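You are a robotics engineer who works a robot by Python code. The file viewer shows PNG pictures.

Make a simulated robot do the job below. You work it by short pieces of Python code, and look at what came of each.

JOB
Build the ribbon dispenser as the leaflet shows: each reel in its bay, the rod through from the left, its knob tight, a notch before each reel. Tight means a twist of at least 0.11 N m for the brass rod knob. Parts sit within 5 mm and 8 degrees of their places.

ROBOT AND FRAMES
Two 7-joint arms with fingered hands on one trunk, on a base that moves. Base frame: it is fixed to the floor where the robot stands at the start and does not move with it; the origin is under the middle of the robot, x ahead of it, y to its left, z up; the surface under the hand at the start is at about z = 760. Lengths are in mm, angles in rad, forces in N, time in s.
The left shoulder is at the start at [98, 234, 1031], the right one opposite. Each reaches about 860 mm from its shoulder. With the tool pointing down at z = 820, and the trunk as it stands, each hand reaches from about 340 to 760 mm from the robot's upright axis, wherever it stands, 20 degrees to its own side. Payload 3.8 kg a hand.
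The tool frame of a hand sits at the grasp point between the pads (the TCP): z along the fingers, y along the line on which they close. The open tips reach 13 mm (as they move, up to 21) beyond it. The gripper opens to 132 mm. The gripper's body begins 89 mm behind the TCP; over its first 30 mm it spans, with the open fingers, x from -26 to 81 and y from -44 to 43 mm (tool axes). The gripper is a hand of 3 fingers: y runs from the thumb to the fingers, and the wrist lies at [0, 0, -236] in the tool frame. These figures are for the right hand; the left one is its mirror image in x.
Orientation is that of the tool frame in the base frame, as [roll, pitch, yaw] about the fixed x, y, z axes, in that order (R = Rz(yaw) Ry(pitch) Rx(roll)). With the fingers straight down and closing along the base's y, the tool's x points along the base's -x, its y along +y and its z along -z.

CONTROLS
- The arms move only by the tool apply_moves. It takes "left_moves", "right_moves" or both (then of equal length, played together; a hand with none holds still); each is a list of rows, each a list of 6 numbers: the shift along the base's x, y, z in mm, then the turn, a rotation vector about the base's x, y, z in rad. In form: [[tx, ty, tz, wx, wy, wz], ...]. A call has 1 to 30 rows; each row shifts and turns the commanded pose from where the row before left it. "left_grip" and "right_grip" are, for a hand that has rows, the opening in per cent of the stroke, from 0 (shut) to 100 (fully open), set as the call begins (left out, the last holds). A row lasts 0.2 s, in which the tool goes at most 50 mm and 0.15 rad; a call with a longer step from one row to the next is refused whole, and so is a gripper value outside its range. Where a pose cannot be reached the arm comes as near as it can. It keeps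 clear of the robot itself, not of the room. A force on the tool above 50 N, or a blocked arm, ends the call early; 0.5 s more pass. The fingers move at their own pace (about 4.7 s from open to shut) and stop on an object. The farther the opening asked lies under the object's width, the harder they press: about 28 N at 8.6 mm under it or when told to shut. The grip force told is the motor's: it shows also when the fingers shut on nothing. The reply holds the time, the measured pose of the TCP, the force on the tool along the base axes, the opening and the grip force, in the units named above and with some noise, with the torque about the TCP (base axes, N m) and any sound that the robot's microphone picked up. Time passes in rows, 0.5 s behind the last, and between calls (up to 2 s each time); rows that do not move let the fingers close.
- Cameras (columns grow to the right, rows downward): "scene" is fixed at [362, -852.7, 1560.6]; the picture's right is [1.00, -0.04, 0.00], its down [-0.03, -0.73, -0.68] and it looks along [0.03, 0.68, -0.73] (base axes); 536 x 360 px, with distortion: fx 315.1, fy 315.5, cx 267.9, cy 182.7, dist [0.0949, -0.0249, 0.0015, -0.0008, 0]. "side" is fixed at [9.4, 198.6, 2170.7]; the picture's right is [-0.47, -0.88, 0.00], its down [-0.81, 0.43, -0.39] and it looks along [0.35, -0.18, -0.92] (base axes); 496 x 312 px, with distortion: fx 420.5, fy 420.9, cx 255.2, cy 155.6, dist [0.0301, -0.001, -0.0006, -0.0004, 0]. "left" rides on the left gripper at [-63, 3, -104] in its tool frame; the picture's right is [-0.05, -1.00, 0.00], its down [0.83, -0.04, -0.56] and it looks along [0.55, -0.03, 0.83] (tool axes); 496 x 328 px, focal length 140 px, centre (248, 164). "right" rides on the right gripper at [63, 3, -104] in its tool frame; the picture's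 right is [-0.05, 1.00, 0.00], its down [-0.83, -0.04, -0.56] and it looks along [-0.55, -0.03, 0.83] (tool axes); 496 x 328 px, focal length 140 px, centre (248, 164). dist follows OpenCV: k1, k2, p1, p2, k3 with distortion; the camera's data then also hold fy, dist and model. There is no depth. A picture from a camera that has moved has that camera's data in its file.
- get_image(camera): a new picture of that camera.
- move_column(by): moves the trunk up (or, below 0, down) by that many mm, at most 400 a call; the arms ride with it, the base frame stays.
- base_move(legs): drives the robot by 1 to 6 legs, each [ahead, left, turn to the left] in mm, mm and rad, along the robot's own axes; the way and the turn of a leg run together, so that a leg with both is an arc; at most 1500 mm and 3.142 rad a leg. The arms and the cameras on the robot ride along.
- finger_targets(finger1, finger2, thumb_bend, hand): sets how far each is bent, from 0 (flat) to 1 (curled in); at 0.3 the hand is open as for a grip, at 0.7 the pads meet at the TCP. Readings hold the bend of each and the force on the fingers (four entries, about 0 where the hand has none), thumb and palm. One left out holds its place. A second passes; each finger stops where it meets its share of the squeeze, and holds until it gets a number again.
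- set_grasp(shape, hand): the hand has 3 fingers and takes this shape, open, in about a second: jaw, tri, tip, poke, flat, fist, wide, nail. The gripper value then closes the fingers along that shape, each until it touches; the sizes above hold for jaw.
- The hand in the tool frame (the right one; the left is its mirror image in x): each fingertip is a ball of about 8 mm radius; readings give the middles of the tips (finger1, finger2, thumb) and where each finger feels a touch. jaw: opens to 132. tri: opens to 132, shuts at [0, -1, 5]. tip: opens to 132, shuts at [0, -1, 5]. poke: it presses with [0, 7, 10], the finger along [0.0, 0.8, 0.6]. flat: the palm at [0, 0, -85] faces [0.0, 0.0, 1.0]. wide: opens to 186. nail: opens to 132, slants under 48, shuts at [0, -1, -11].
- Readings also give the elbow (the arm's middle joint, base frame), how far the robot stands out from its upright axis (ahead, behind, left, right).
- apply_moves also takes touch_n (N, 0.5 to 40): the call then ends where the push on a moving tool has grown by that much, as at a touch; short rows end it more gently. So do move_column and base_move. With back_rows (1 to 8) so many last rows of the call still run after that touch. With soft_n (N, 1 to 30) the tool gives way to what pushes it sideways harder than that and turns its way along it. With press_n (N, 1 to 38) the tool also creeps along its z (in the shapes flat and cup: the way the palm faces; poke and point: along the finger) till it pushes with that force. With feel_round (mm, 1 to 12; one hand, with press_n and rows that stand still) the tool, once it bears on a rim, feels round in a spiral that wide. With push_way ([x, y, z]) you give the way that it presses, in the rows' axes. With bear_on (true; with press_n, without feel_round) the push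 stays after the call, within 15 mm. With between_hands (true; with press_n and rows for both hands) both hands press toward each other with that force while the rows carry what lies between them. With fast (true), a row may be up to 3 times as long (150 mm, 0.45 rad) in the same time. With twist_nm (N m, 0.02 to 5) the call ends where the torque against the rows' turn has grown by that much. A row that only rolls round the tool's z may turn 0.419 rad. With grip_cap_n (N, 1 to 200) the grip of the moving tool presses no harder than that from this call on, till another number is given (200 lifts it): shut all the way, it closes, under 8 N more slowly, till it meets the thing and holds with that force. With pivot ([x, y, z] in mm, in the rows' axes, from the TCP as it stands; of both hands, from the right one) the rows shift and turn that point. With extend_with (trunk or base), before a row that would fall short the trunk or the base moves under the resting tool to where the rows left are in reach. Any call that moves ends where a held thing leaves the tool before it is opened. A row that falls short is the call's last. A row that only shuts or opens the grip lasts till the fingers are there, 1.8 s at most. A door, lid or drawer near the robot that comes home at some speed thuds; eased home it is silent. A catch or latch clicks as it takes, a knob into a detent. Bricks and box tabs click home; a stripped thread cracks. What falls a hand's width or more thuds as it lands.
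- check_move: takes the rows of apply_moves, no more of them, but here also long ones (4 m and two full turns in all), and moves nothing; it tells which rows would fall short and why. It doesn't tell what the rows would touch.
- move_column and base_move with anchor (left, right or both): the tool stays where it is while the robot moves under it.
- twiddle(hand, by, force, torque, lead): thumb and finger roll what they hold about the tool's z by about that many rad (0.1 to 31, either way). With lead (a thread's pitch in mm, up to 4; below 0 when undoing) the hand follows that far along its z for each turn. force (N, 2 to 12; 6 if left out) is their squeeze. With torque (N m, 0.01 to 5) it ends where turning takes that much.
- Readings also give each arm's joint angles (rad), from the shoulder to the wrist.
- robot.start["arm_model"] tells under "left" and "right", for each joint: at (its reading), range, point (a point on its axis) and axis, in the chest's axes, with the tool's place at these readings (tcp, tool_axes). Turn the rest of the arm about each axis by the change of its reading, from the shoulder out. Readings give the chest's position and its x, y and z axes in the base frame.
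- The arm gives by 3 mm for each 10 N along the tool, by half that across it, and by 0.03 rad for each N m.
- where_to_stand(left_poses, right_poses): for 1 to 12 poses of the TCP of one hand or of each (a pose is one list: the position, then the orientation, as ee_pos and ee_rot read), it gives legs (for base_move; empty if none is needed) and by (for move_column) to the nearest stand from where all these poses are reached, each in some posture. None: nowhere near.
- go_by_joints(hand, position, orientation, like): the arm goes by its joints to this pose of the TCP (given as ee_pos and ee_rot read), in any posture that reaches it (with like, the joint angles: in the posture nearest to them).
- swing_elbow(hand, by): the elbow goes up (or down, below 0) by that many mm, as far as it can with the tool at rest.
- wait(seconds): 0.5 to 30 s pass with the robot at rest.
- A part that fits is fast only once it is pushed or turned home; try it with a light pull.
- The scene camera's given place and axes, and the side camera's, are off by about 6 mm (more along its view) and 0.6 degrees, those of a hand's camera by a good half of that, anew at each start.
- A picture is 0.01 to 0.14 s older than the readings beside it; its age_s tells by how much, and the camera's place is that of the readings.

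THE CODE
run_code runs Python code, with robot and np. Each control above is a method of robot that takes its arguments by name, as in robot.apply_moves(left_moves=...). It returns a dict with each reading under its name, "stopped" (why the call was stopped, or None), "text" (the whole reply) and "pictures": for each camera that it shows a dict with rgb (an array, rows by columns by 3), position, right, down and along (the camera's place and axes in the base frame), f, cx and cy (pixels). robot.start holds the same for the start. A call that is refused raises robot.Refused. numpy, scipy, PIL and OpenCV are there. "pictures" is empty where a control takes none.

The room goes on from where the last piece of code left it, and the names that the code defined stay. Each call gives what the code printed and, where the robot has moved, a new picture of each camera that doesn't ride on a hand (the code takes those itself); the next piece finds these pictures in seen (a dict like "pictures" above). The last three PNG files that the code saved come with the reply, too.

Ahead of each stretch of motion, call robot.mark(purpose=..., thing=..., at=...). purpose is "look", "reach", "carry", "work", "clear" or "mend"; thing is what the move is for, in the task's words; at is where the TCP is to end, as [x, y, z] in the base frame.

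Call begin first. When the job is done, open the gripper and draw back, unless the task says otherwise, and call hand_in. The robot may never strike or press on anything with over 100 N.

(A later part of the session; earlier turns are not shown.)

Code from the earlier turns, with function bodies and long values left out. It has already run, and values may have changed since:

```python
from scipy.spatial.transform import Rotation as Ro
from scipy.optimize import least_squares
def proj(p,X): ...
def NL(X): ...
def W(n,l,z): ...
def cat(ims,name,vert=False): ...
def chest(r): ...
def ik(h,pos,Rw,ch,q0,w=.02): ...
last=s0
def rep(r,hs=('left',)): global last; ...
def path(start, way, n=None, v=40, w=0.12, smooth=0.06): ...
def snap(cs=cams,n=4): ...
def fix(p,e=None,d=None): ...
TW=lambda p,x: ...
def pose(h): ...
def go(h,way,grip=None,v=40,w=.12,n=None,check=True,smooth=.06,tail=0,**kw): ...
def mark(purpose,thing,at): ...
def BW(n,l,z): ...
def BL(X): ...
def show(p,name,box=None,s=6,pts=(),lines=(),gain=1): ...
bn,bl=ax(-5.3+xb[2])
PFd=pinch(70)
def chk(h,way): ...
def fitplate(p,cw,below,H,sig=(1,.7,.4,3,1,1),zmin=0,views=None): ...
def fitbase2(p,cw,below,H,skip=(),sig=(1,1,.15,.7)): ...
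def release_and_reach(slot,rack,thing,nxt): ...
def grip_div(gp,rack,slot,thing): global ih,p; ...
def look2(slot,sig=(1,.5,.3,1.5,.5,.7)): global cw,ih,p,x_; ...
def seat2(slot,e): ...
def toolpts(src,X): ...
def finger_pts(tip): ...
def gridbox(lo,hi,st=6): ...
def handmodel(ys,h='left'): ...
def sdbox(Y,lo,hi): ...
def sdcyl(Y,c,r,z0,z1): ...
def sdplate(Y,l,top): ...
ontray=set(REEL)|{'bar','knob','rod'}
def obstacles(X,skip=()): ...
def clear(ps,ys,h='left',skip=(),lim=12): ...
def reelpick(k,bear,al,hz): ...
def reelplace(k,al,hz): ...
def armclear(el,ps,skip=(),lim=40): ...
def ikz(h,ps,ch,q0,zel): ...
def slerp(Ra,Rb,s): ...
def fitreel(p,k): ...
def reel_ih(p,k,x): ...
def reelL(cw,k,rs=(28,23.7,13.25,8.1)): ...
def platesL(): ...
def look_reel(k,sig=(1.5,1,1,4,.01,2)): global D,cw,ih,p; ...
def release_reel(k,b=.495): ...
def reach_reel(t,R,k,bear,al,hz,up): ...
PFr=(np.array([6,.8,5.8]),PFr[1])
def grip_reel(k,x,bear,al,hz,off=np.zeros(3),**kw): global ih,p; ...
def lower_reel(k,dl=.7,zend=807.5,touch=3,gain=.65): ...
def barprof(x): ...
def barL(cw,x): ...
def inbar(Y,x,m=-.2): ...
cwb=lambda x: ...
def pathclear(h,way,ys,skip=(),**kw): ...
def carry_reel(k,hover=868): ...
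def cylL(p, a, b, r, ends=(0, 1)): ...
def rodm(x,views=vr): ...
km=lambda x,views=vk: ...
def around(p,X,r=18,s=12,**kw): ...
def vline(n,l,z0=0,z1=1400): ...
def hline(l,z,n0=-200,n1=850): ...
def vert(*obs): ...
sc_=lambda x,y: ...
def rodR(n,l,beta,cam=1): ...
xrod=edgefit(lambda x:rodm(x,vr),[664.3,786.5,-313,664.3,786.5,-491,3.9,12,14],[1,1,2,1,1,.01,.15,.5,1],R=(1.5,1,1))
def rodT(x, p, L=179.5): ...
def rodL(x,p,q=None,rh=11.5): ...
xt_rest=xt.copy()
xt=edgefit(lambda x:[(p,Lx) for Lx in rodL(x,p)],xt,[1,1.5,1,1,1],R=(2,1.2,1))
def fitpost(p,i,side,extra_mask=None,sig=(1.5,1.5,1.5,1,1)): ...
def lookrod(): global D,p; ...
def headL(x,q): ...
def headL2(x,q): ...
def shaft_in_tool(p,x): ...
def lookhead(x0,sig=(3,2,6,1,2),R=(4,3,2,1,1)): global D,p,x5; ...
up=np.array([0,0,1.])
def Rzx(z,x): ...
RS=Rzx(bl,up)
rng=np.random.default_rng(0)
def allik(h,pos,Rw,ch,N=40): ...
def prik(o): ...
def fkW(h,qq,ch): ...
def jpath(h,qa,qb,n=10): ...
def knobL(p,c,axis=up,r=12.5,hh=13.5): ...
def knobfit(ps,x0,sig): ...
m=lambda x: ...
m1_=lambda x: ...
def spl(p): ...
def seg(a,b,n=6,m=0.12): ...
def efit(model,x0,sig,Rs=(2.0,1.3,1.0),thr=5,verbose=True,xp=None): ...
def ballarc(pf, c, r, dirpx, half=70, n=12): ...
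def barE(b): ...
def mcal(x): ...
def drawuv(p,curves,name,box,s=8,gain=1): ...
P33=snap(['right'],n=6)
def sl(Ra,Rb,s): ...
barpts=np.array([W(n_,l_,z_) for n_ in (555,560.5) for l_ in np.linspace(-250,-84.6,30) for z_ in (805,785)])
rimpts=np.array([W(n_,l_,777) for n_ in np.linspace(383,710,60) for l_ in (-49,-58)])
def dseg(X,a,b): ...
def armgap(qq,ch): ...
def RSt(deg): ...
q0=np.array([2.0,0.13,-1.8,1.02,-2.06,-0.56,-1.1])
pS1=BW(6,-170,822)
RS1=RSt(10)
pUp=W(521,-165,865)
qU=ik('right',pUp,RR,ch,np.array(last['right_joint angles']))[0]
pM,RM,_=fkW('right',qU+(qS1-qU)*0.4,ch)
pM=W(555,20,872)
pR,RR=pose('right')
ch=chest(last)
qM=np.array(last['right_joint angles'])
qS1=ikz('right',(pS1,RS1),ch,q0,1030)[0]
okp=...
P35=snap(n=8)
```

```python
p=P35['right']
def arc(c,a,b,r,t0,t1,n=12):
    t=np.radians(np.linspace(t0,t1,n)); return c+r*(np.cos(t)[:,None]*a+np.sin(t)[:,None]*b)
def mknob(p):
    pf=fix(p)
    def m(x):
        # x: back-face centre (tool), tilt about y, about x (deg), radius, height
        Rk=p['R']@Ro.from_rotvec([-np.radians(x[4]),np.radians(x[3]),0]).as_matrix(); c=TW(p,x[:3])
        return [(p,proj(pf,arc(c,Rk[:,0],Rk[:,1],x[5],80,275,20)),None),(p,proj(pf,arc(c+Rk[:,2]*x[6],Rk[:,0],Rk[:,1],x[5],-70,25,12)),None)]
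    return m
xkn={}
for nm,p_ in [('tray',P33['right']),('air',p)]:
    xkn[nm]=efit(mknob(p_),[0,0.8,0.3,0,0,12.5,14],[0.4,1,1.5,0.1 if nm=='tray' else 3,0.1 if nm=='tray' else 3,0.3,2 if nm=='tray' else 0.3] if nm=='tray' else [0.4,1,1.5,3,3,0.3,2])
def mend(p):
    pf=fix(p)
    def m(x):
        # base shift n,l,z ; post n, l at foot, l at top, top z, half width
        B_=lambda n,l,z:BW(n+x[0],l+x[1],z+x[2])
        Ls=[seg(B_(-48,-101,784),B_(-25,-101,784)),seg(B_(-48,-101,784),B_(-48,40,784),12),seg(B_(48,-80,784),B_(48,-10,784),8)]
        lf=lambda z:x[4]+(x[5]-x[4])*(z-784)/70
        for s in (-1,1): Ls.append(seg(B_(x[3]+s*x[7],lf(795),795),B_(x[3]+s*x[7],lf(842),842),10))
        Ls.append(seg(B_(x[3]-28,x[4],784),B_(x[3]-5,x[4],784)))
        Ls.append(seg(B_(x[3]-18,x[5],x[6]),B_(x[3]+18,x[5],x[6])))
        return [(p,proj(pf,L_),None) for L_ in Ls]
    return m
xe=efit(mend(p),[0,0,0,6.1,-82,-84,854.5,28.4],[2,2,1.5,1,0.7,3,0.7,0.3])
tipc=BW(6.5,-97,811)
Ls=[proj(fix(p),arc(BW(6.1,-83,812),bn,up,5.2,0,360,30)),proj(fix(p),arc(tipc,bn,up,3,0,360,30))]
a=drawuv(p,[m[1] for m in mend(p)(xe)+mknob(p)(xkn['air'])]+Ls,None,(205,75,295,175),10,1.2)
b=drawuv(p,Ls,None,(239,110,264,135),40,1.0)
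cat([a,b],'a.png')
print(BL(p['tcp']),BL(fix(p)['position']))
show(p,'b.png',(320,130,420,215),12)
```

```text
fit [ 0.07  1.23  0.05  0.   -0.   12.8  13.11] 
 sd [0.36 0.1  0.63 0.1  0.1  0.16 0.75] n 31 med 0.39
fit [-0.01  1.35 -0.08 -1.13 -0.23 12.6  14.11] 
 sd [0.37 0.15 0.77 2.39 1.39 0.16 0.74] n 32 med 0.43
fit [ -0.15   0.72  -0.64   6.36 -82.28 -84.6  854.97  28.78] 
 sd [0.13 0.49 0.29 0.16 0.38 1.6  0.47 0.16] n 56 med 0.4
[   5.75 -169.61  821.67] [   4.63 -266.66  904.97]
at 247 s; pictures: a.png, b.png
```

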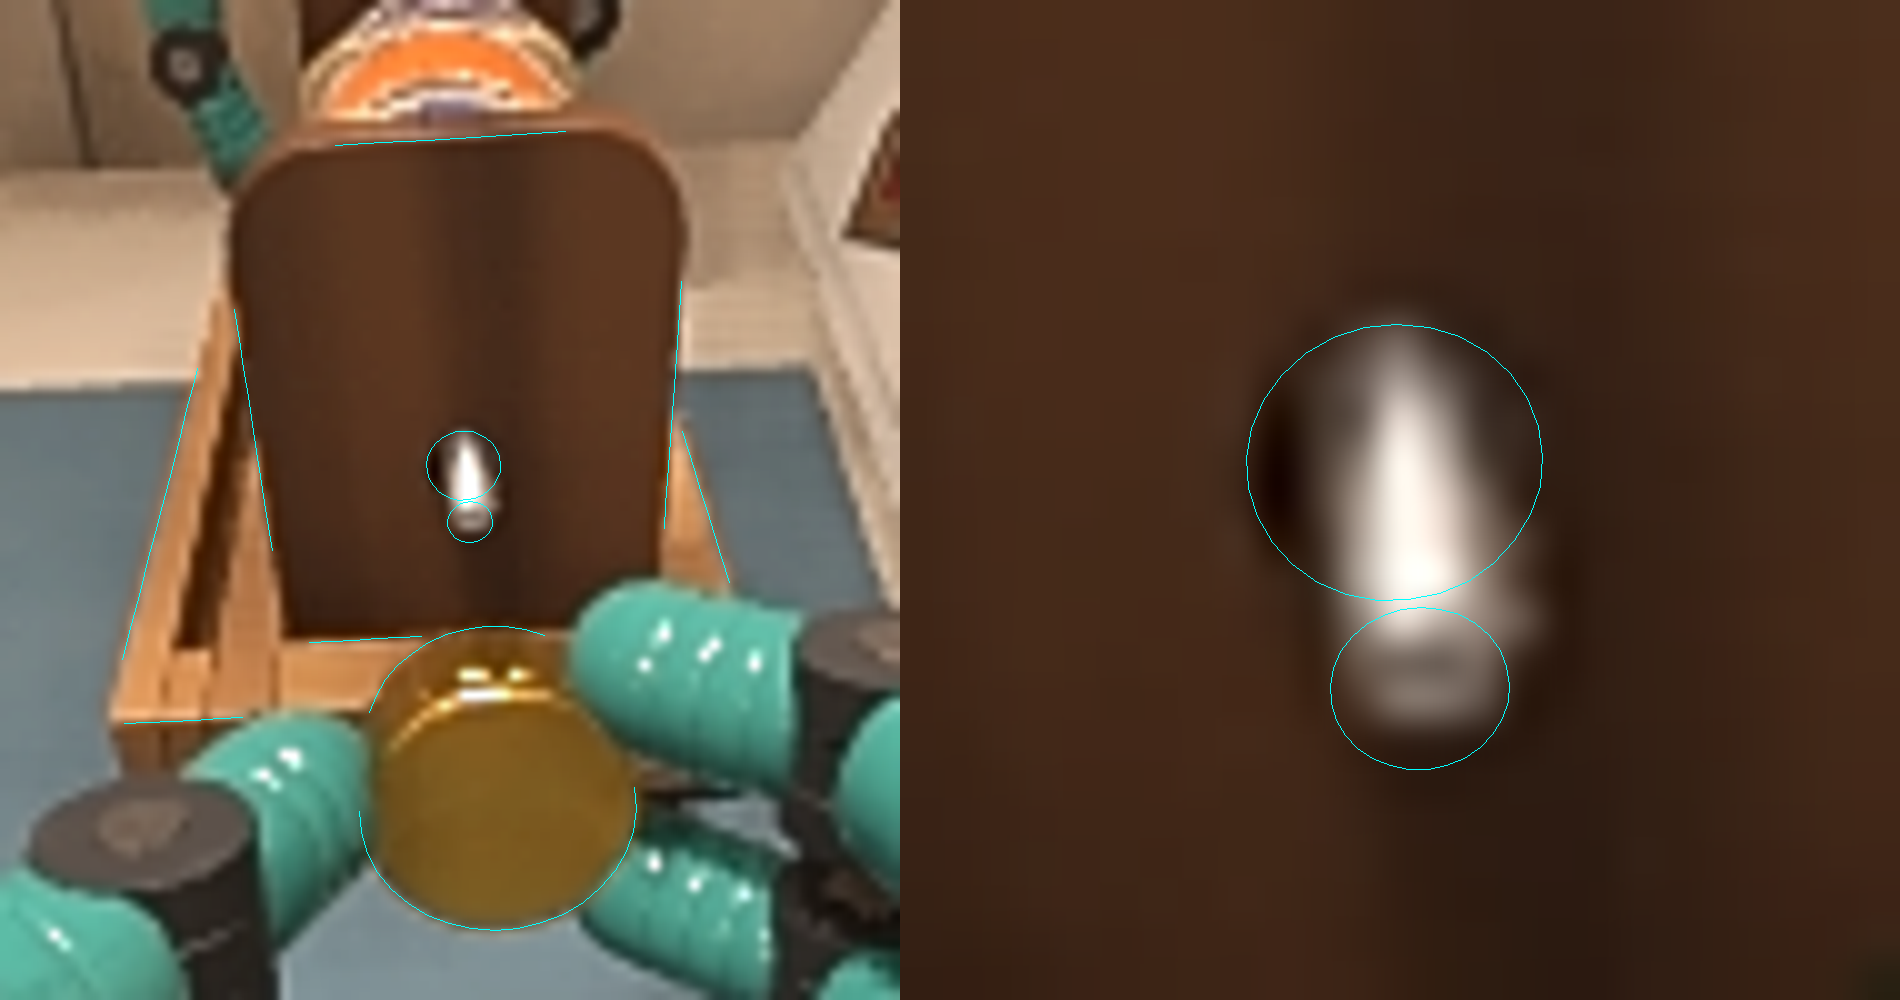

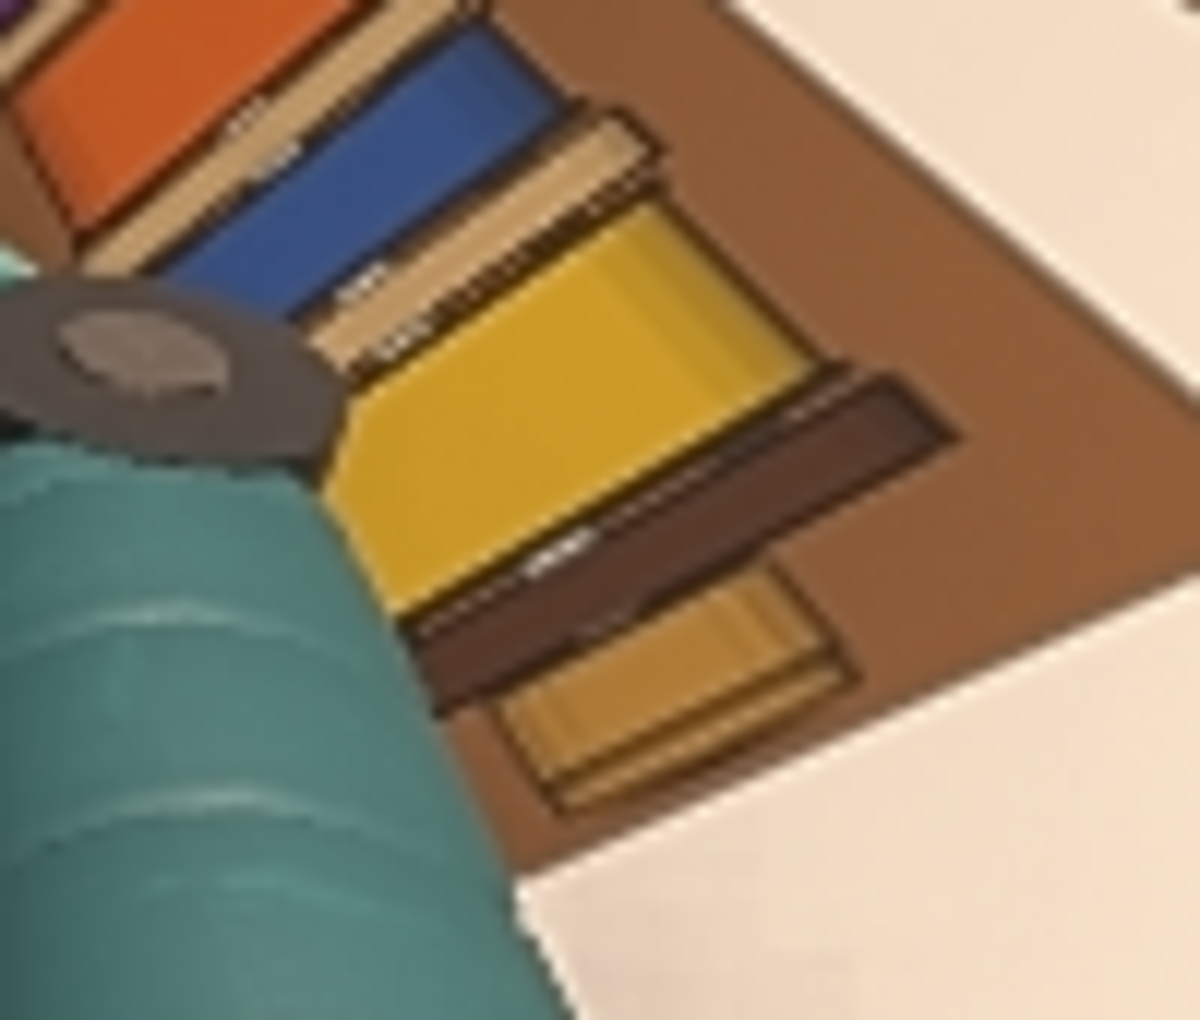

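```python
p=P35['left']; pf=fix(p)
print('tcp',BL(p['tcp']),'cam',BL(pf['position']))
lend=BL(TW(p,np.array([-3.9,10,4])))[1]; print(lend)
def mhead(x):
    c=BW(x[0],x[1],x[2])
    return [(p,proj(pf,arc(c,bn,up,x[3],-30,125,16)),None),(p,proj(pf,arc(c-bl*x[4],bn,up,x[3],30,150,12)),None),
            (p,proj(pf,seg(c+bn*x[3],c+bn*x[3]-bl*x[4],5)),None),(p,proj(pf,seg(c-bn*x[3]-bl*6,c-bn*x[3]-bl*x[4],4)),None)]
xh2=efit(mhead,[5.6,lend,813,11,14],[1,0.4,3,0.5,0.7],thr=2.5)
a=drawuv(p,[m[1] for m in mhead(xh2)],None,(218,130,268,185),16,2.2); b=drawuv(p,[],None,(218,130,268,185),16,2.2)
cat([a,b],'a.png')
print(PFd,PFr)
print(xt,xt_rest,xrod)
ps=P35['side']
Ls=list(cylL(ps,BW(6.7,-83,812),BW(6.7,-96,812),3.5))
cat([around(ps,BW(6,-90,812),r=12,s=30,lines=Ls),around(ps,BW(6,-90,812),r=12,s=30)],'b.png')
```

```text
tcp [ 14.39  93.34 816.01] cam [  4.39 157.97 924.39]
97.27
fit [  7.65  97.21 814.5   11.59  12.41] 
 sd [0.17 0.38 0.73 0.2  0.23] n 29 med 0.49
(array([ 6. , -0.3,  4.3]), array([[ 0.985,  0.171, -0.002],
       [-0.171,  0.985, -0.014],
       [-0.   ,  0.014,  1.   ]])) (array([6. , 0.8, 5.8]), array([[ 0.984,  0.176, -0.003],
       [-0.176,  0.984, -0.014],
       [ 0.   ,  0.015,  1.   ]]))
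[-67.45   -0.003   4.786  -0.032  -0.506] [-67.381  -0.244   3.675  -0.418   0.127] [ 663.897  785.737 -312.538  664.789  783.614 -491.       3.59    11.491   14.235]
at 247 s; pictures: a.png, b.png
```

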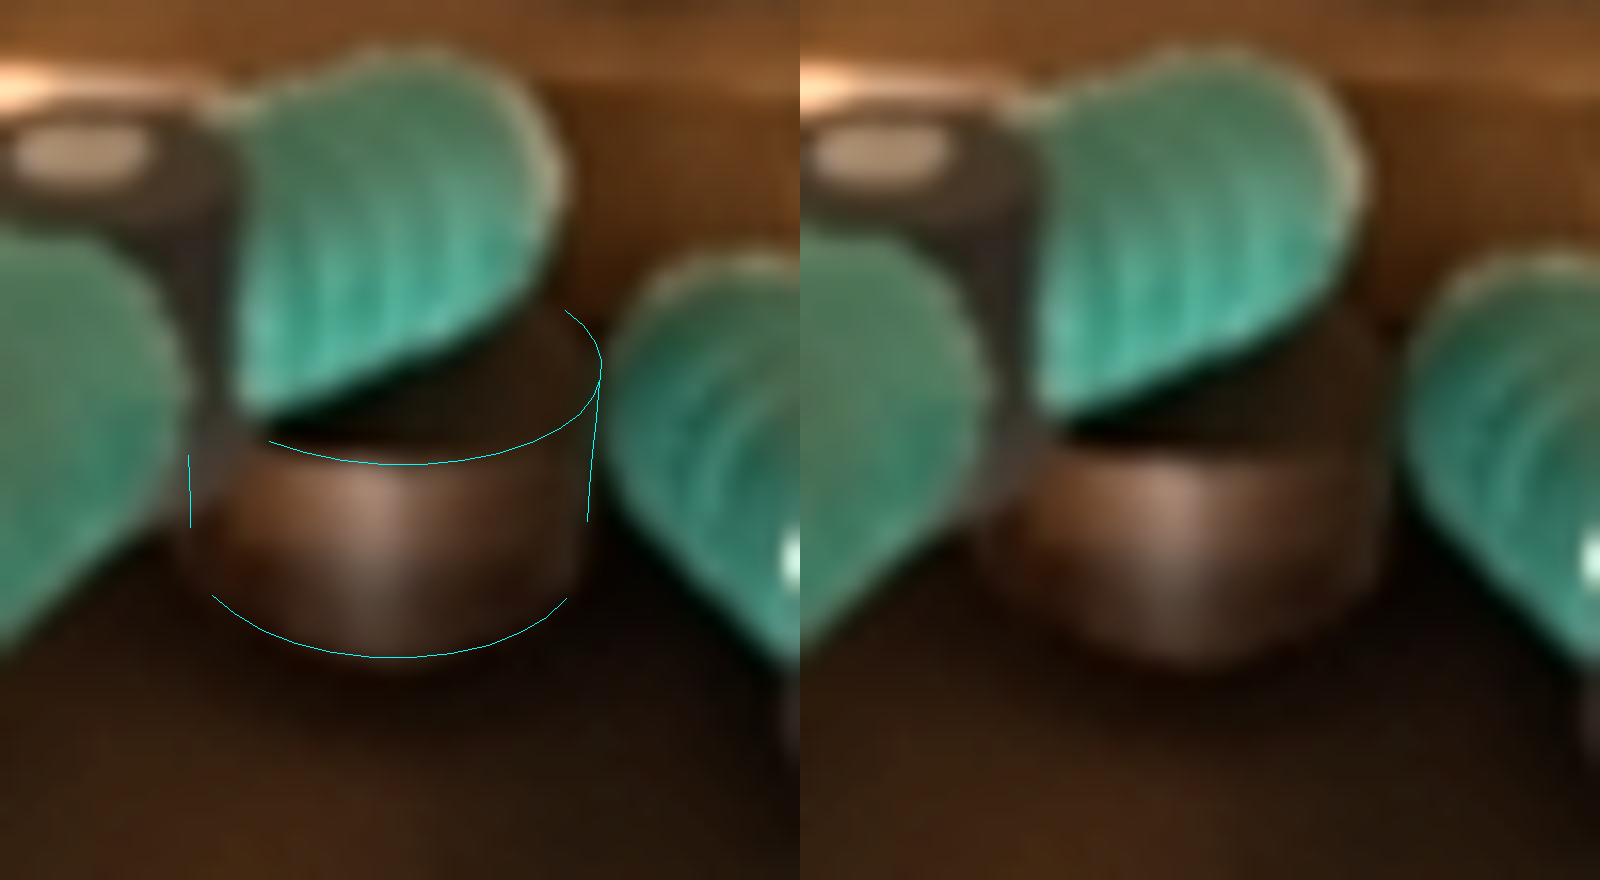

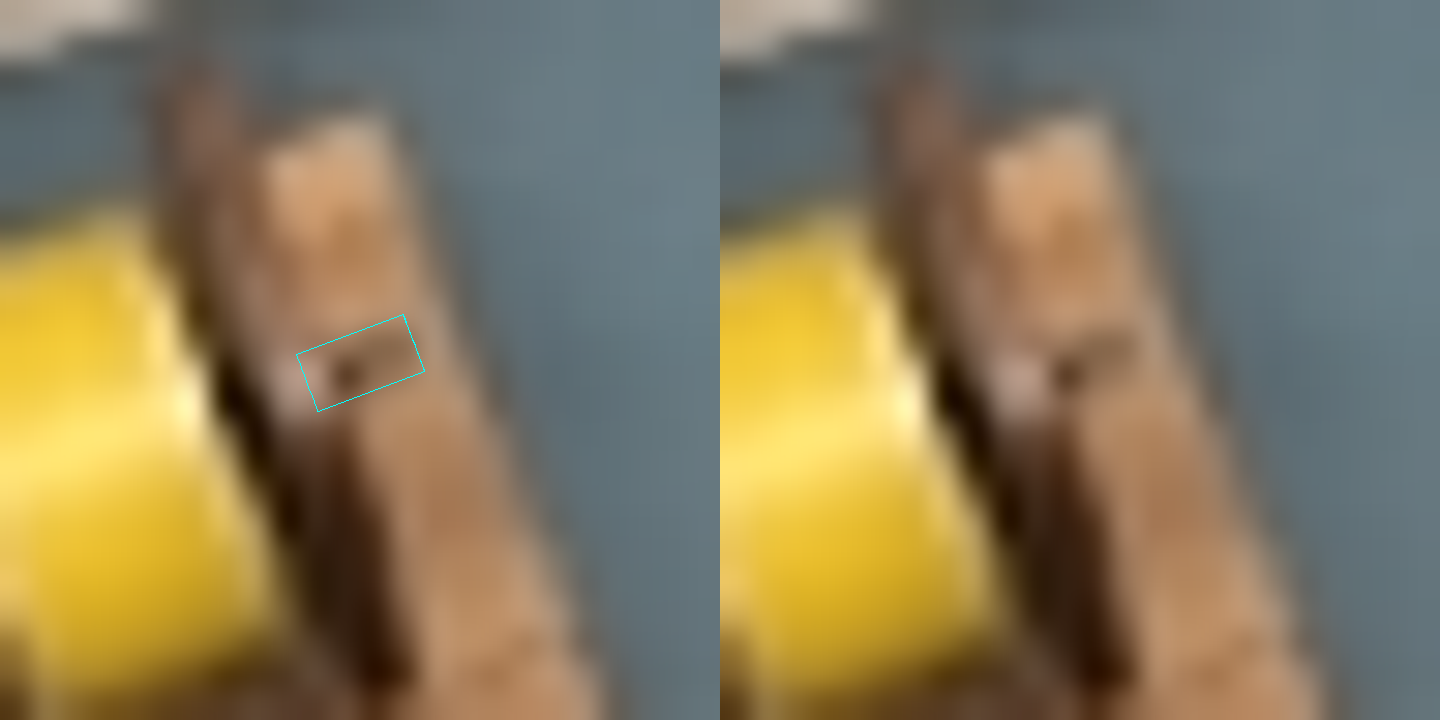

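```python
def pinchpose(c,lean,tth,tf):
    tth=np.array(tth,float); tf=np.array(tf,float)
    ey=(tf-tth)/np.linalg.norm(tf-tth); ez=up-ey*(up@ey); ez/=np.linalg.norm(ez); Ft=np.column_stack([np.cross(ey,ez),ey,ez])
    a=np.radians(lean); wy=-bn; wz=-np.cos(a)*up-np.sin(a)*bl; Fw=np.column_stack([np.cross(wy,wz),wy,wz])
    R_=Fw@Ft.T; return c-R_@((tth+tf)/2),R_
def fcloud(tip):
    s=np.sign(tip[1]); t=np.array(tip,float); k=np.clip((abs(tip[1])-8)/66,0,1)
    dj=t+[0,s*(17*(1-k)+2*k),-(16*(1-k)+23*k)]
    u=rng.normal(size=(300,3)); u/=np.linalg.norm(u,axis=1)[:,None]
    a=np.linspace(0,2*np.pi,30)
    return np.vstack([t+8*u,(t+dj)/2+8.3*u]+[dj+np.c_[np.full(30,e*9.5),8*np.cos(a),8*np.sin(a)] for e in (-1,1)])
def sdb(X,lo,hi):
    d=np.maximum(np.array(lo)-X,X-np.array(hi)); return np.linalg.norm(np.maximum(d,0),axis=1)+np.minimum(d.max(1),0)
def headgap(ps,tips):
    out=[]
    for t in tips:
        X=np.array([BL(x) for x in ps[0]+fcloud(t)@ps[1].T])
        rr=np.hypot(X[:,0]-7.3,X[:,2]-813.2)-11.5; ll=np.maximum(83-X[:,1],X[:,1]-97.2)
        dh=np.hypot(np.maximum(rr,0),np.maximum(ll,0))+np.minimum(np.maximum(rr,ll),0)
        out.append((round(sdb(X,(-22.4,74,770),(34.8,82.5,855)).min(),1),round(dh.min(),1)))
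    return np.array(out).tolist()
gH=pinchpose(BW(6.8,93.0,813.6),24,(0.3,-12.8,4.0),(12,22.8,5.2))
print(BL(gH[0]))
pL,RL=pose('left')
tipsL=[(-12,8,5),(12,54,5.3),(0.3,-14,4.2)]
for s in np.linspace(0,1,5): print(s,headgap((pL+(gH[0]-pL)*s,sl(RL,gH[1],s)),tipsL))
print('closed',headgap(gH,[(-12,8,5),(12,22.8,5.2),(0.3,-12.8,4)]),headgap(gH,[(12,35,5.5)]))
print(clear(gH,(8,54,14),'left',lim=20))
print(chk('left',[gH]))
pS2=BW(5.4,-141,812); RS2=RSt(5)
print(chk('right',[(pS2,RS2)]))
```

```text
[ 13.61  98.69 815.86]
0.0 [[13.4, 0.1], [8.9, 27.5], [1.1, 1.8]]
0.25 [[16.3, 1.6], [10.4, 28.4], [1.7, 1.6]]
0.5 [[17.4, 2.7], [12.8, 29.0], [2.1, 1.1]]
0.75 [[18.2, 3.5], [16.0, 29.5], [2.2, 0.6]]
1.0 [[18.9, 4.2], [19.5, 29.8], [2.1, -0.1]]
closed [[18.9, 4.2], [2.6, -0.2], [2.1, -1.2]] [[6.2, 11.4]]
[(2.5, 'th', 'plate0'), (15.7, 'f1', 'base'), (19.0, 'f1', 'plate0'), (19.1, 'f2', 'base'), (19.7, 'f2', 'plate0')]
every row is in reach
left fingertips at the last pose, as now bent (base frame): [[609.0, 347.0, 804.0], [557.0, 346.0, 811.0], [624.0, 330.0, 813.0]]
True
every row is in reach
right fingertips at the last pose, as now bent (base frame): [[597.0, 104.0, 824.0], [597.0, 102.0, 800.0], [564.0, 105.0, 812.0]]
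True
at 247 s; pictures: scene, side
```

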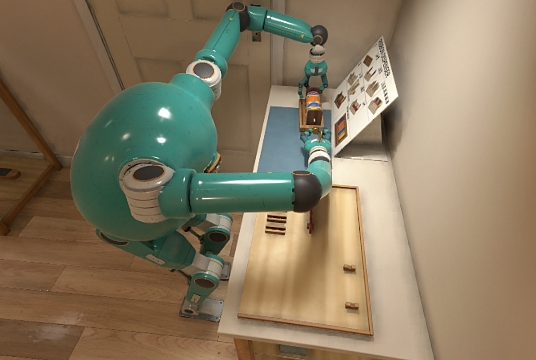

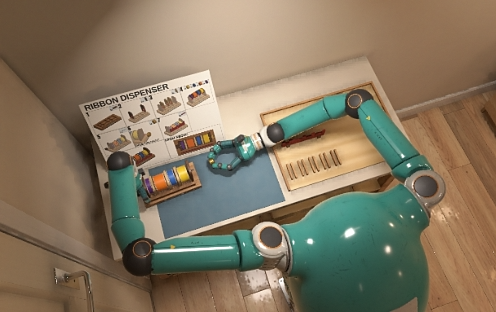

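```python
gH=pinchpose(BW(7.5,93.2,813.8),24,(0.3,-12.8,4.0),(12,22.8,5.2))
lm=path(pose('left'),[gH],n=10); rm=path(pose('right'),[(pS2,RS2)],n=10)
mark('reach','rod',gH[0])
r=robot.apply_moves(left_moves=lm,right_moves=rm,grip_cap_n=20,touch_n=5)
rep(r,('left','right'))
ch=chest(last); print(armgap(np.array(last['right_joint angles']),ch))
P36=snap(n=8)
p=P36['right']; print(BL(p['tcp']),BL(fix(p)['position']))
Ls=[proj(fix(p),arc(BW(6.1,-82.5,812),bn,up,5.2,0,360,30)),proj(fix(p),arc(BW(6.7,-96,811.5),bn,up,2.5,0,360,30))]
a=drawuv(p,Ls,None,(205,75,295,175),10,1.2)
c_=proj(fix(p),BW(6,-90,812)[None])[0].round().astype(int)
b=drawuv(p,Ls,None,(c_[0]-12,c_[1]-12,c_[0]+13,c_[1]+13),40,1.0)
cat([a,b],'a.png')
p=P36['left']; pf=fix(p); print(BL(p['tcp']),[BL(TW(p,np.array(t))).round(1) for t in last['left_fingertips']])
Ls=[proj(pf,L_) for L_ in cylL(p,BW(7.3,84,813.5),BW(7.3,97,813.5),11.5)]
cat([drawuv(p,Ls,None,(198,125,298,225),9,2),drawuv(p,[],None,(198,125,298,225),9,2)],'b.png')
```

```text
t 249.3 stopped: None
   right_touch : [[8.6, 12.5, 3.4], [-8.1, 12.2, 4.6], [0.5, -10.8, 3.4]]
   left joints allow a turn about the tool's z of : [2.269, -3.665]
   right joints allow a turn about the tool's z of : [4.189, -2.269]
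   stops so far : 1
   left NL [546.7 434.5 815.4] xyz [612.1, 336.2, 815.4] rot [-3.026, -0.404, -2.011] F [0.9, 0.1, -0.5] M [-0.01, 0.01, -0.02] w 6.0 g 0.5
     tips [[-11.2, 4.2, 6.7], [11.8, 54.0, 5.3], [0.3, -14.0, 5.4]] ff [0.0, 0.1, 0.1, 0.0, 0.2, 0.0] bend [0.71, 0.42, 0.68] q [1.787, 1.782, -1.602, 1.105, -0.787, 1.489, -0.651] elbow [ 279.9  407.3 1091.1]
   right NL [554.8 196.  812.4] xyz [579.9, 99.7, 812.4] rot [3.042, -1.484, 1.58] F [-0.2, 0.3, -1.0] M [0.01, 0.0, 0.01] w 17.7 g 20.2
     tips [[12.5, 14.7, 4.8], [-12.5, 16.1, 5.2], [0.1, -17.1, 3.9]] ff [9.5, 10.2, 0.1, 0.1, 17.8, 0.0] bend [0.66, 0.66, 0.65] q [2.047, 0.284, -1.887, 1.251, -1.929, -0.527, -1.189] elbow [ 508.6 -284.3  989.1]
[np.float64(12.1), np.float64(19.6)]
[   5.75 -141.1   813.43] [   4.55 -245.16  887.79]
[ 14.64  97.06 815.5 ] [array([ 14. , 105.3, 804.5]), array([-40.5, 100.6, 809.7]), array([ 27.7,  90.5, 812.1])]
at 249 s; pictures: scene, side, a.png, b.png
```

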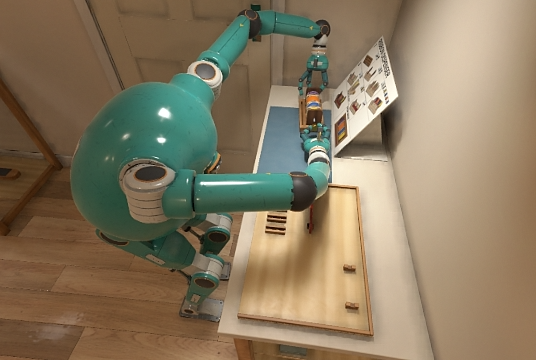

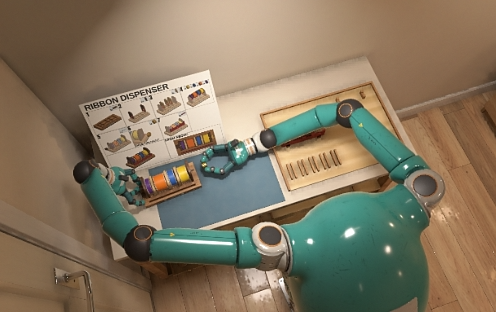

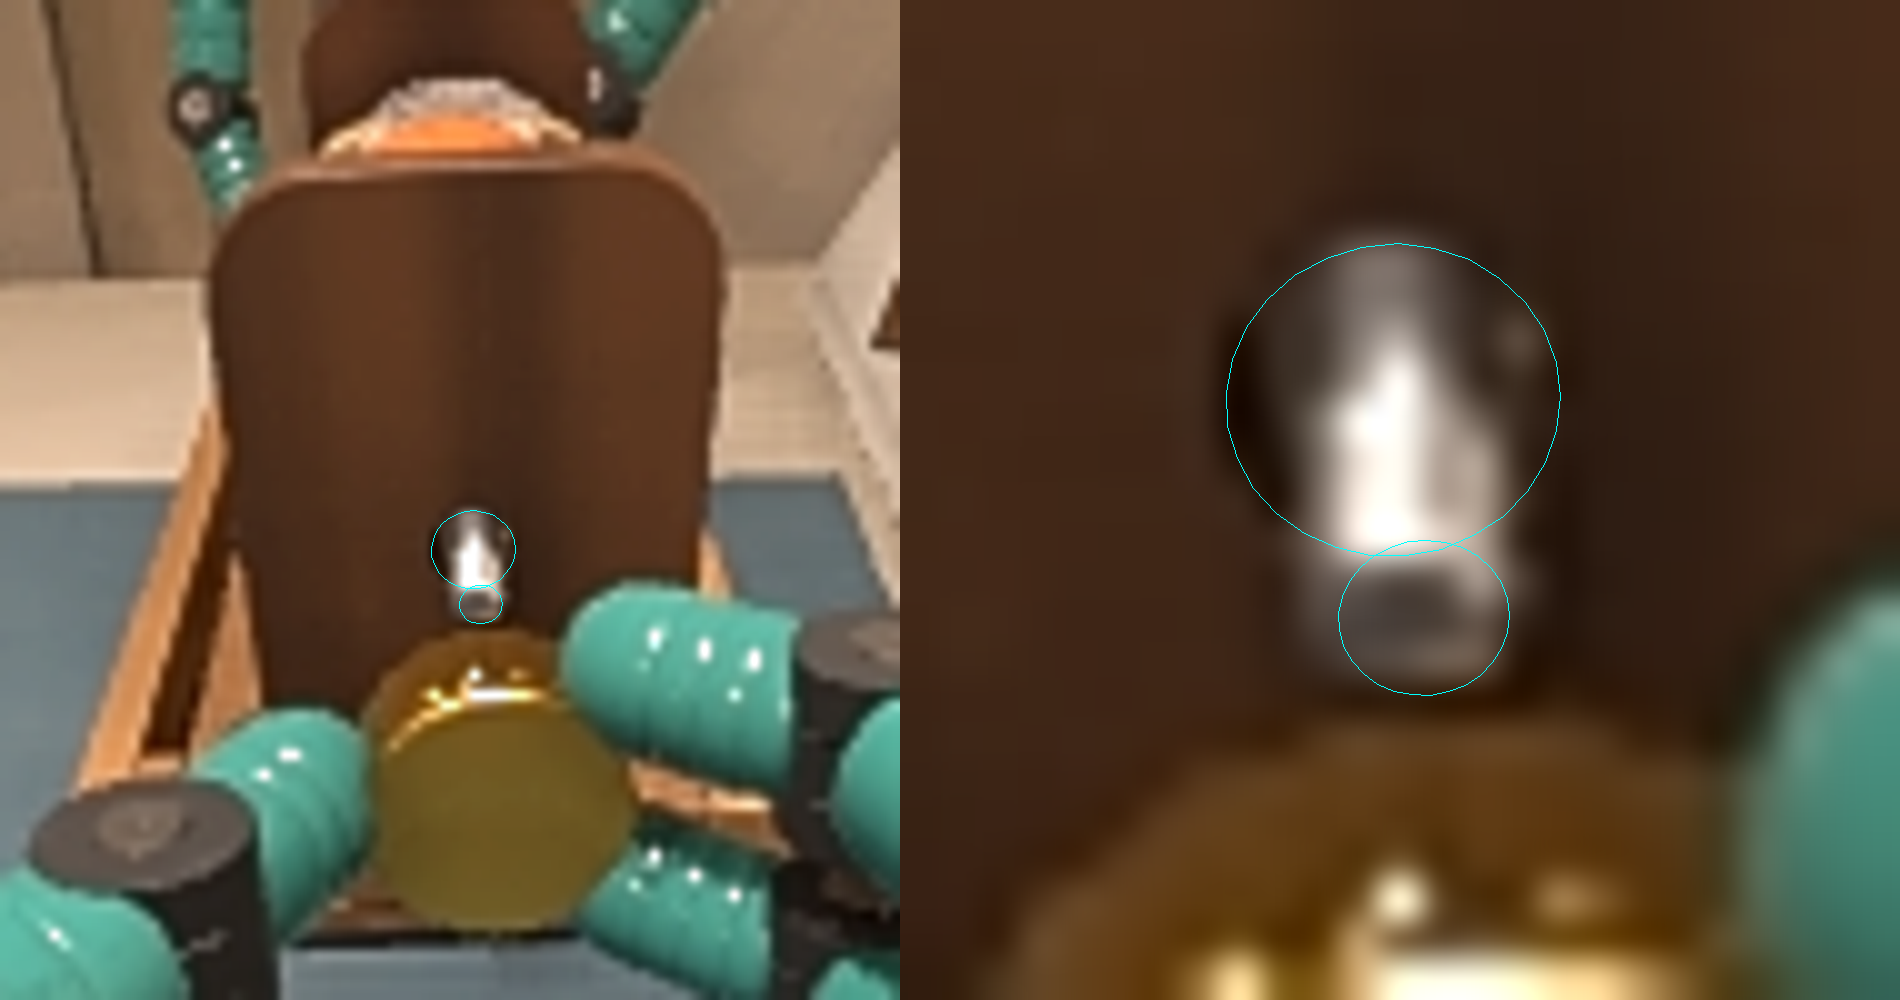

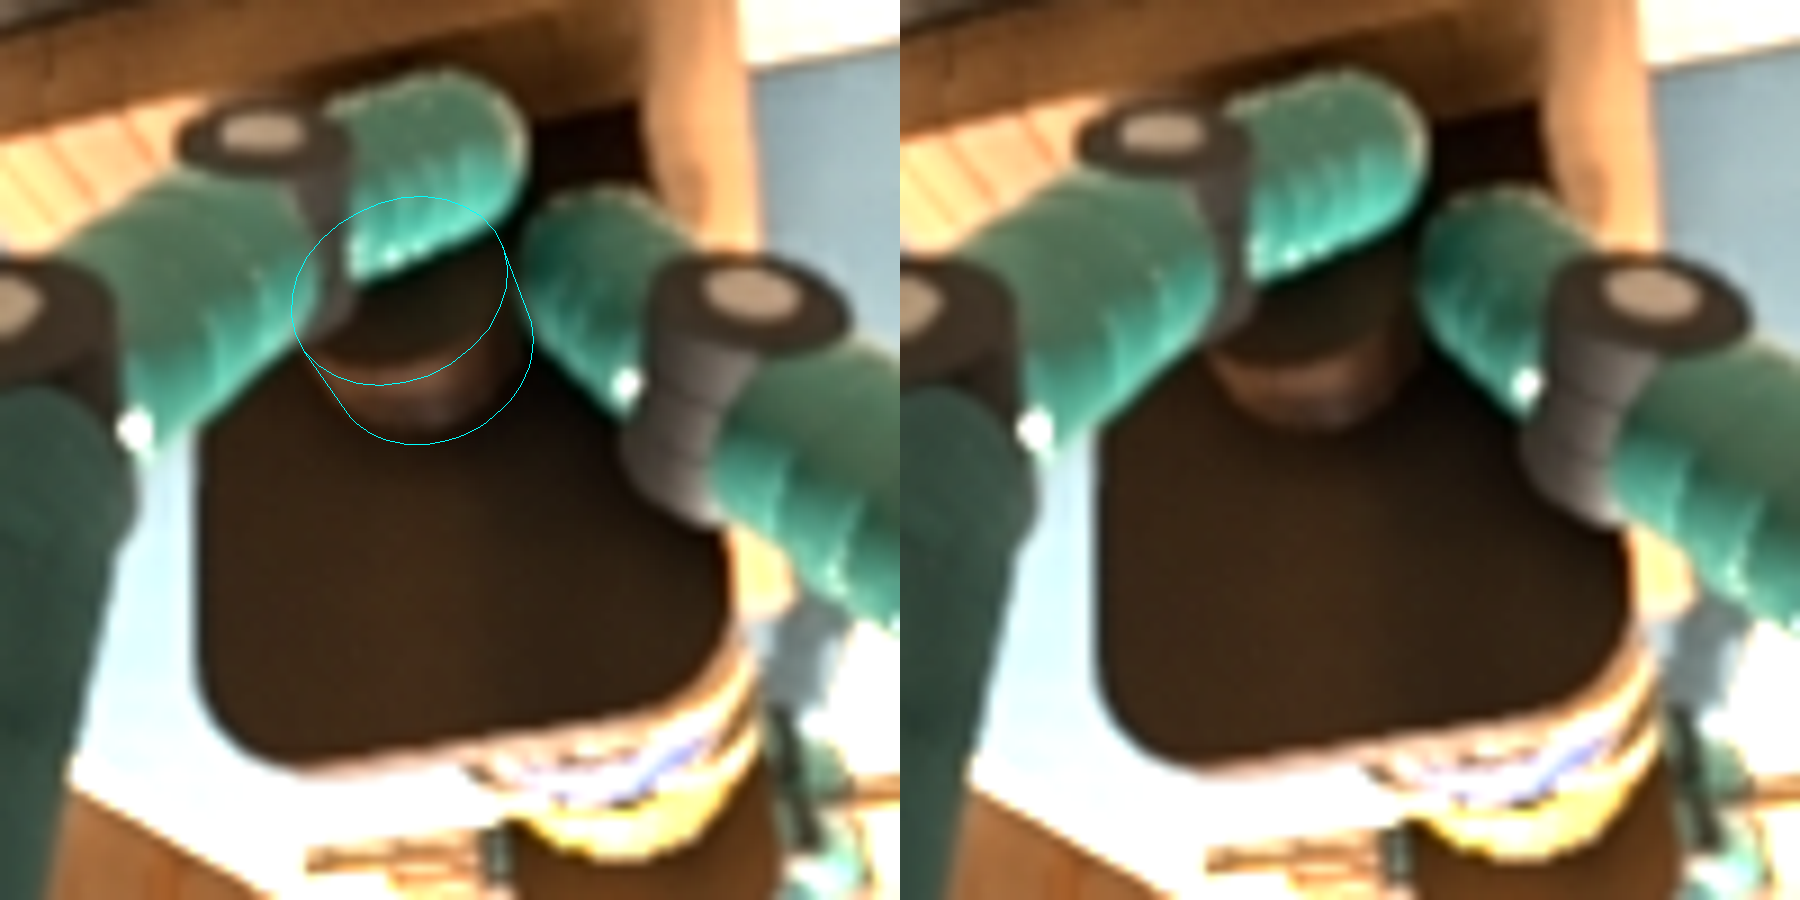

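```python
p=P36['left']; pf=fix(p)
def mhead2(x):
    c=BW(x[0],x[1],x[2])
    Ls=[arc(c,bn,up,x[3],35,140,16),arc(c-bl*x[4],bn,up,x[3],40,150,14),seg(c-bn*x[3]-bl*3,c-bn*x[3]-bl*x[4],4)]
    lf=lambda z:x[6]+(x[7]-x[6])*(z-784)/70
    Ls+=[seg(BW(x[5]-28.6,lf(820),820),BW(x[5]-28.6,lf(843),843)),seg(BW(x[5]+28.6,lf(836),836),BW(x[5]+28.6,lf(845),845),4),seg(BW(x[5]-17,x[7],x[8]),BW(x[5]+17,x[7],x[8]))]
    return [(p,proj(pf,L_),None) for L_ in Ls]
xh3=efit(mhead2,[7.3,97.0,811,11.5,12.6,6.5,82.7,80.5,854.5],[1,0.5,3,0.2,0.5,1,0.5,2,0.7],thr=2.5)
drawuv(p,[m[1] for m in mhead2(xh3)],'a.png',(198,125,298,225),9,2)
# tip from the two right-camera views
def px(p,u,v): return (p,np.array([u,v]))
o1=(P35['right'],(239+(1425-900)/40-0.5,110+655/40-0.5)); o2=(P36['right'],(c_[0]-12+(1408-900)/40-0.5,c_[1]-12+600/40-0.5))
for p_,uv in (o1,o2):
    pf_=fix(p_); 
    for l_ in (-95,-96,-97):
        s=least_squares(lambda y:proj(pf_,BW(y[0],l_,y[1])[None])[0]-np.array(uv),[6,812]); print(l_,s.x.round(2))
xkn['air2']=efit(mknob(P36['right']),[0,1.2,0.0,0,0,12.6,14],[0.4,1,1.5,3,3,0.3,1])
```

```text
fit [  7.15  97.   811.75  11.54  12.4    5.96  82.62  77.59 854.87] 
 sd [0.22 0.49 0.39 0.19 0.29 0.14 0.48 0.58 0.19] n 46 med 0.29
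-95 [  6.74 811.16]
-96 [  6.73 811.71]
-97 [  6.72 812.25]
-95 [  6.26 811.61]
-96 [  6.25 812.12]
-97 [  6.24 812.62]
fit [-0.09  1.37 -0.68 -0.23 -3.28 12.6  13.73] 
 sd [0.37 0.15 0.78 2.42 1.3  0.15 0.6 ] n 29 med 0.44
at 249 s; pictures: a.png
```

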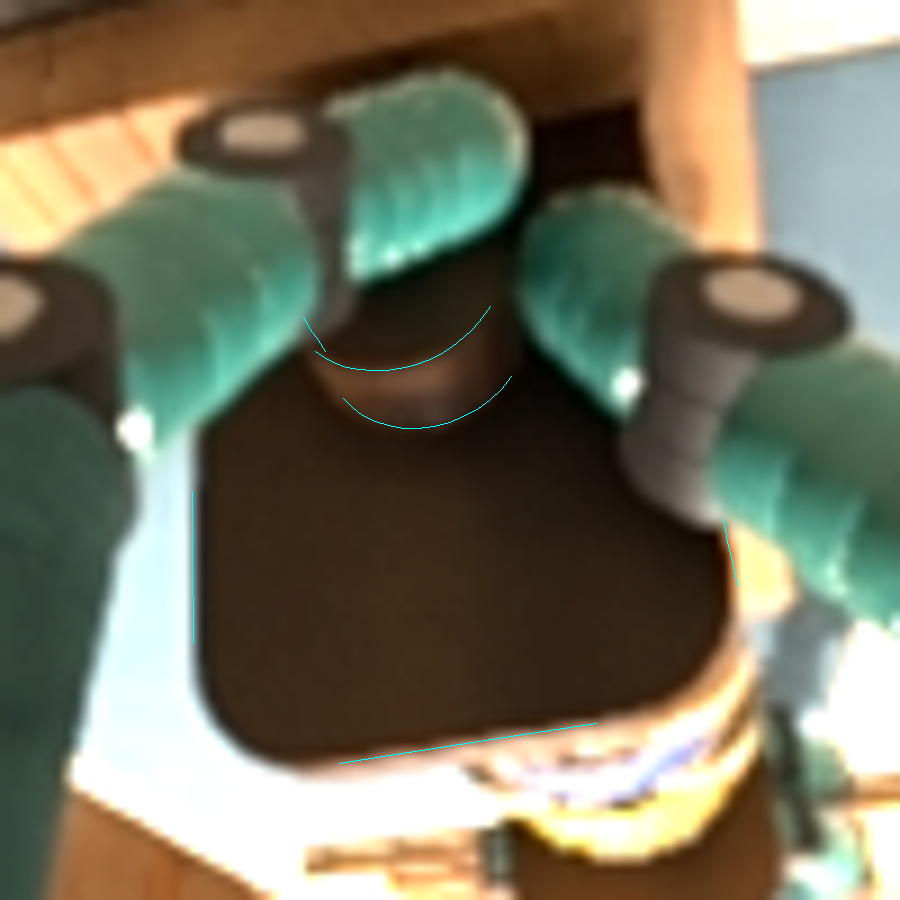

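```python
mark('reach','rod',pose('left')[0])
r=robot.finger_targets(finger2=0.655,thumb_bend=0.725,hand='left'); rep(r,('left','right'))
P37=snap(['left','right'],n=8)
def viewboth(PP):
    p=PP['right']; print('R tcp',BL(p['tcp']))
    Ls=[proj(fix(p),arc(BW(6.1,-82.5,812),bn,up,5.2,0,360,30)),proj(fix(p),arc(BW(6.4,-96,812),bn,up,3,0,360,30))]
    c_=proj(fix(p),BW(6,-90,812)[None])[0].round().astype(int)
    b=drawuv(p,Ls,None,(c_[0]-12,c_[1]-12,c_[0]+13,c_[1]+13),36,1.2)
    p=PP['left']; pf=fix(p); print('L tcp',BL(p['tcp']),[BL(TW(p,np.array(t))).round(1) for t in last['left_fingertips']],[None if t is None else BL(TW(p,np.array(t))).round(1) for t in last.get('left_touch') or []])
    Ls=[proj(pf,L_) for L_ in cylL(p,BW(7.15,84.6,811.75),BW(7.15,97,811.75),11.5)]
    cat([drawuv(p,Ls,None,(198,125,298,225),9,2),b],'a.png')
viewboth(P37)
```

```text
t 250.5 stopped: None
   left_mean force : [1.1, -0.14, 0.12]
   left_touch : [None, [10.2, 21.9, 7.5], [2.8, 0.0, 3.6]]
   right_mean force : [-0.06, -0.08, -0.79]
   right_touch : [[8.7, 11.6, 3.2], [-7.6, 12.3, 4.2], [0.5, -11.0, 3.7]]
   stops so far : 1
   left NL [546.5 434.7 815.1] xyz [611.9, 336.4, 815.1] rot [-3.026, -0.402, -2.011] F [0.3, 0.4, 0.2] M [0.01, -0.01, -0.04] w 1.6 g 4.1
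     tips [[-11.2, 4.2, 6.7], [12.0, 27.9, 7.9], [-0.4, -6.7, 2.7]] ff [0.0, 3.9, 0.1, 0.0, 4.2, 0.0] bend [0.71, 0.58, 0.71] q [1.789, 1.782, -1.602, 1.105, -0.789, 1.489, -0.651] elbow [ 279.9  407.3 1091.1]
   right NL [554.8 196.  812.2] xyz [579.9, 99.7, 812.2] rot [3.044, -1.483, 1.58] F [-0.5, 0.0, -0.5] M [0.0, -0.01, 0.02] w 17.7 g 19.6
     tips [[12.5, 14.7, 4.8], [-12.5, 16.1, 5.2], [0.1, -17.1, 3.9]] ff [9.6, 10.1, 0.0, 0.0, 17.9, 0.0] bend [0.66, 0.66, 0.65] q [2.046, 0.284, -1.887, 1.253, -1.927, -0.527, -1.19] elbow [ 508.6 -284.3  989.1]
R tcp [   5.46 -141.09  813.18]
L tcp [ 14.58  97.23 815.4 ] [array([ 13.9, 105.4, 804.4]), array([-15.9,  91.9, 810. ]), array([ 21. ,  94.5, 813.5])] [None, array([ -9.6,  91.8, 810.3]), array([ 13.6,  93.4, 813.2])]
at 251 s; pictures: scene, side, a.png
```

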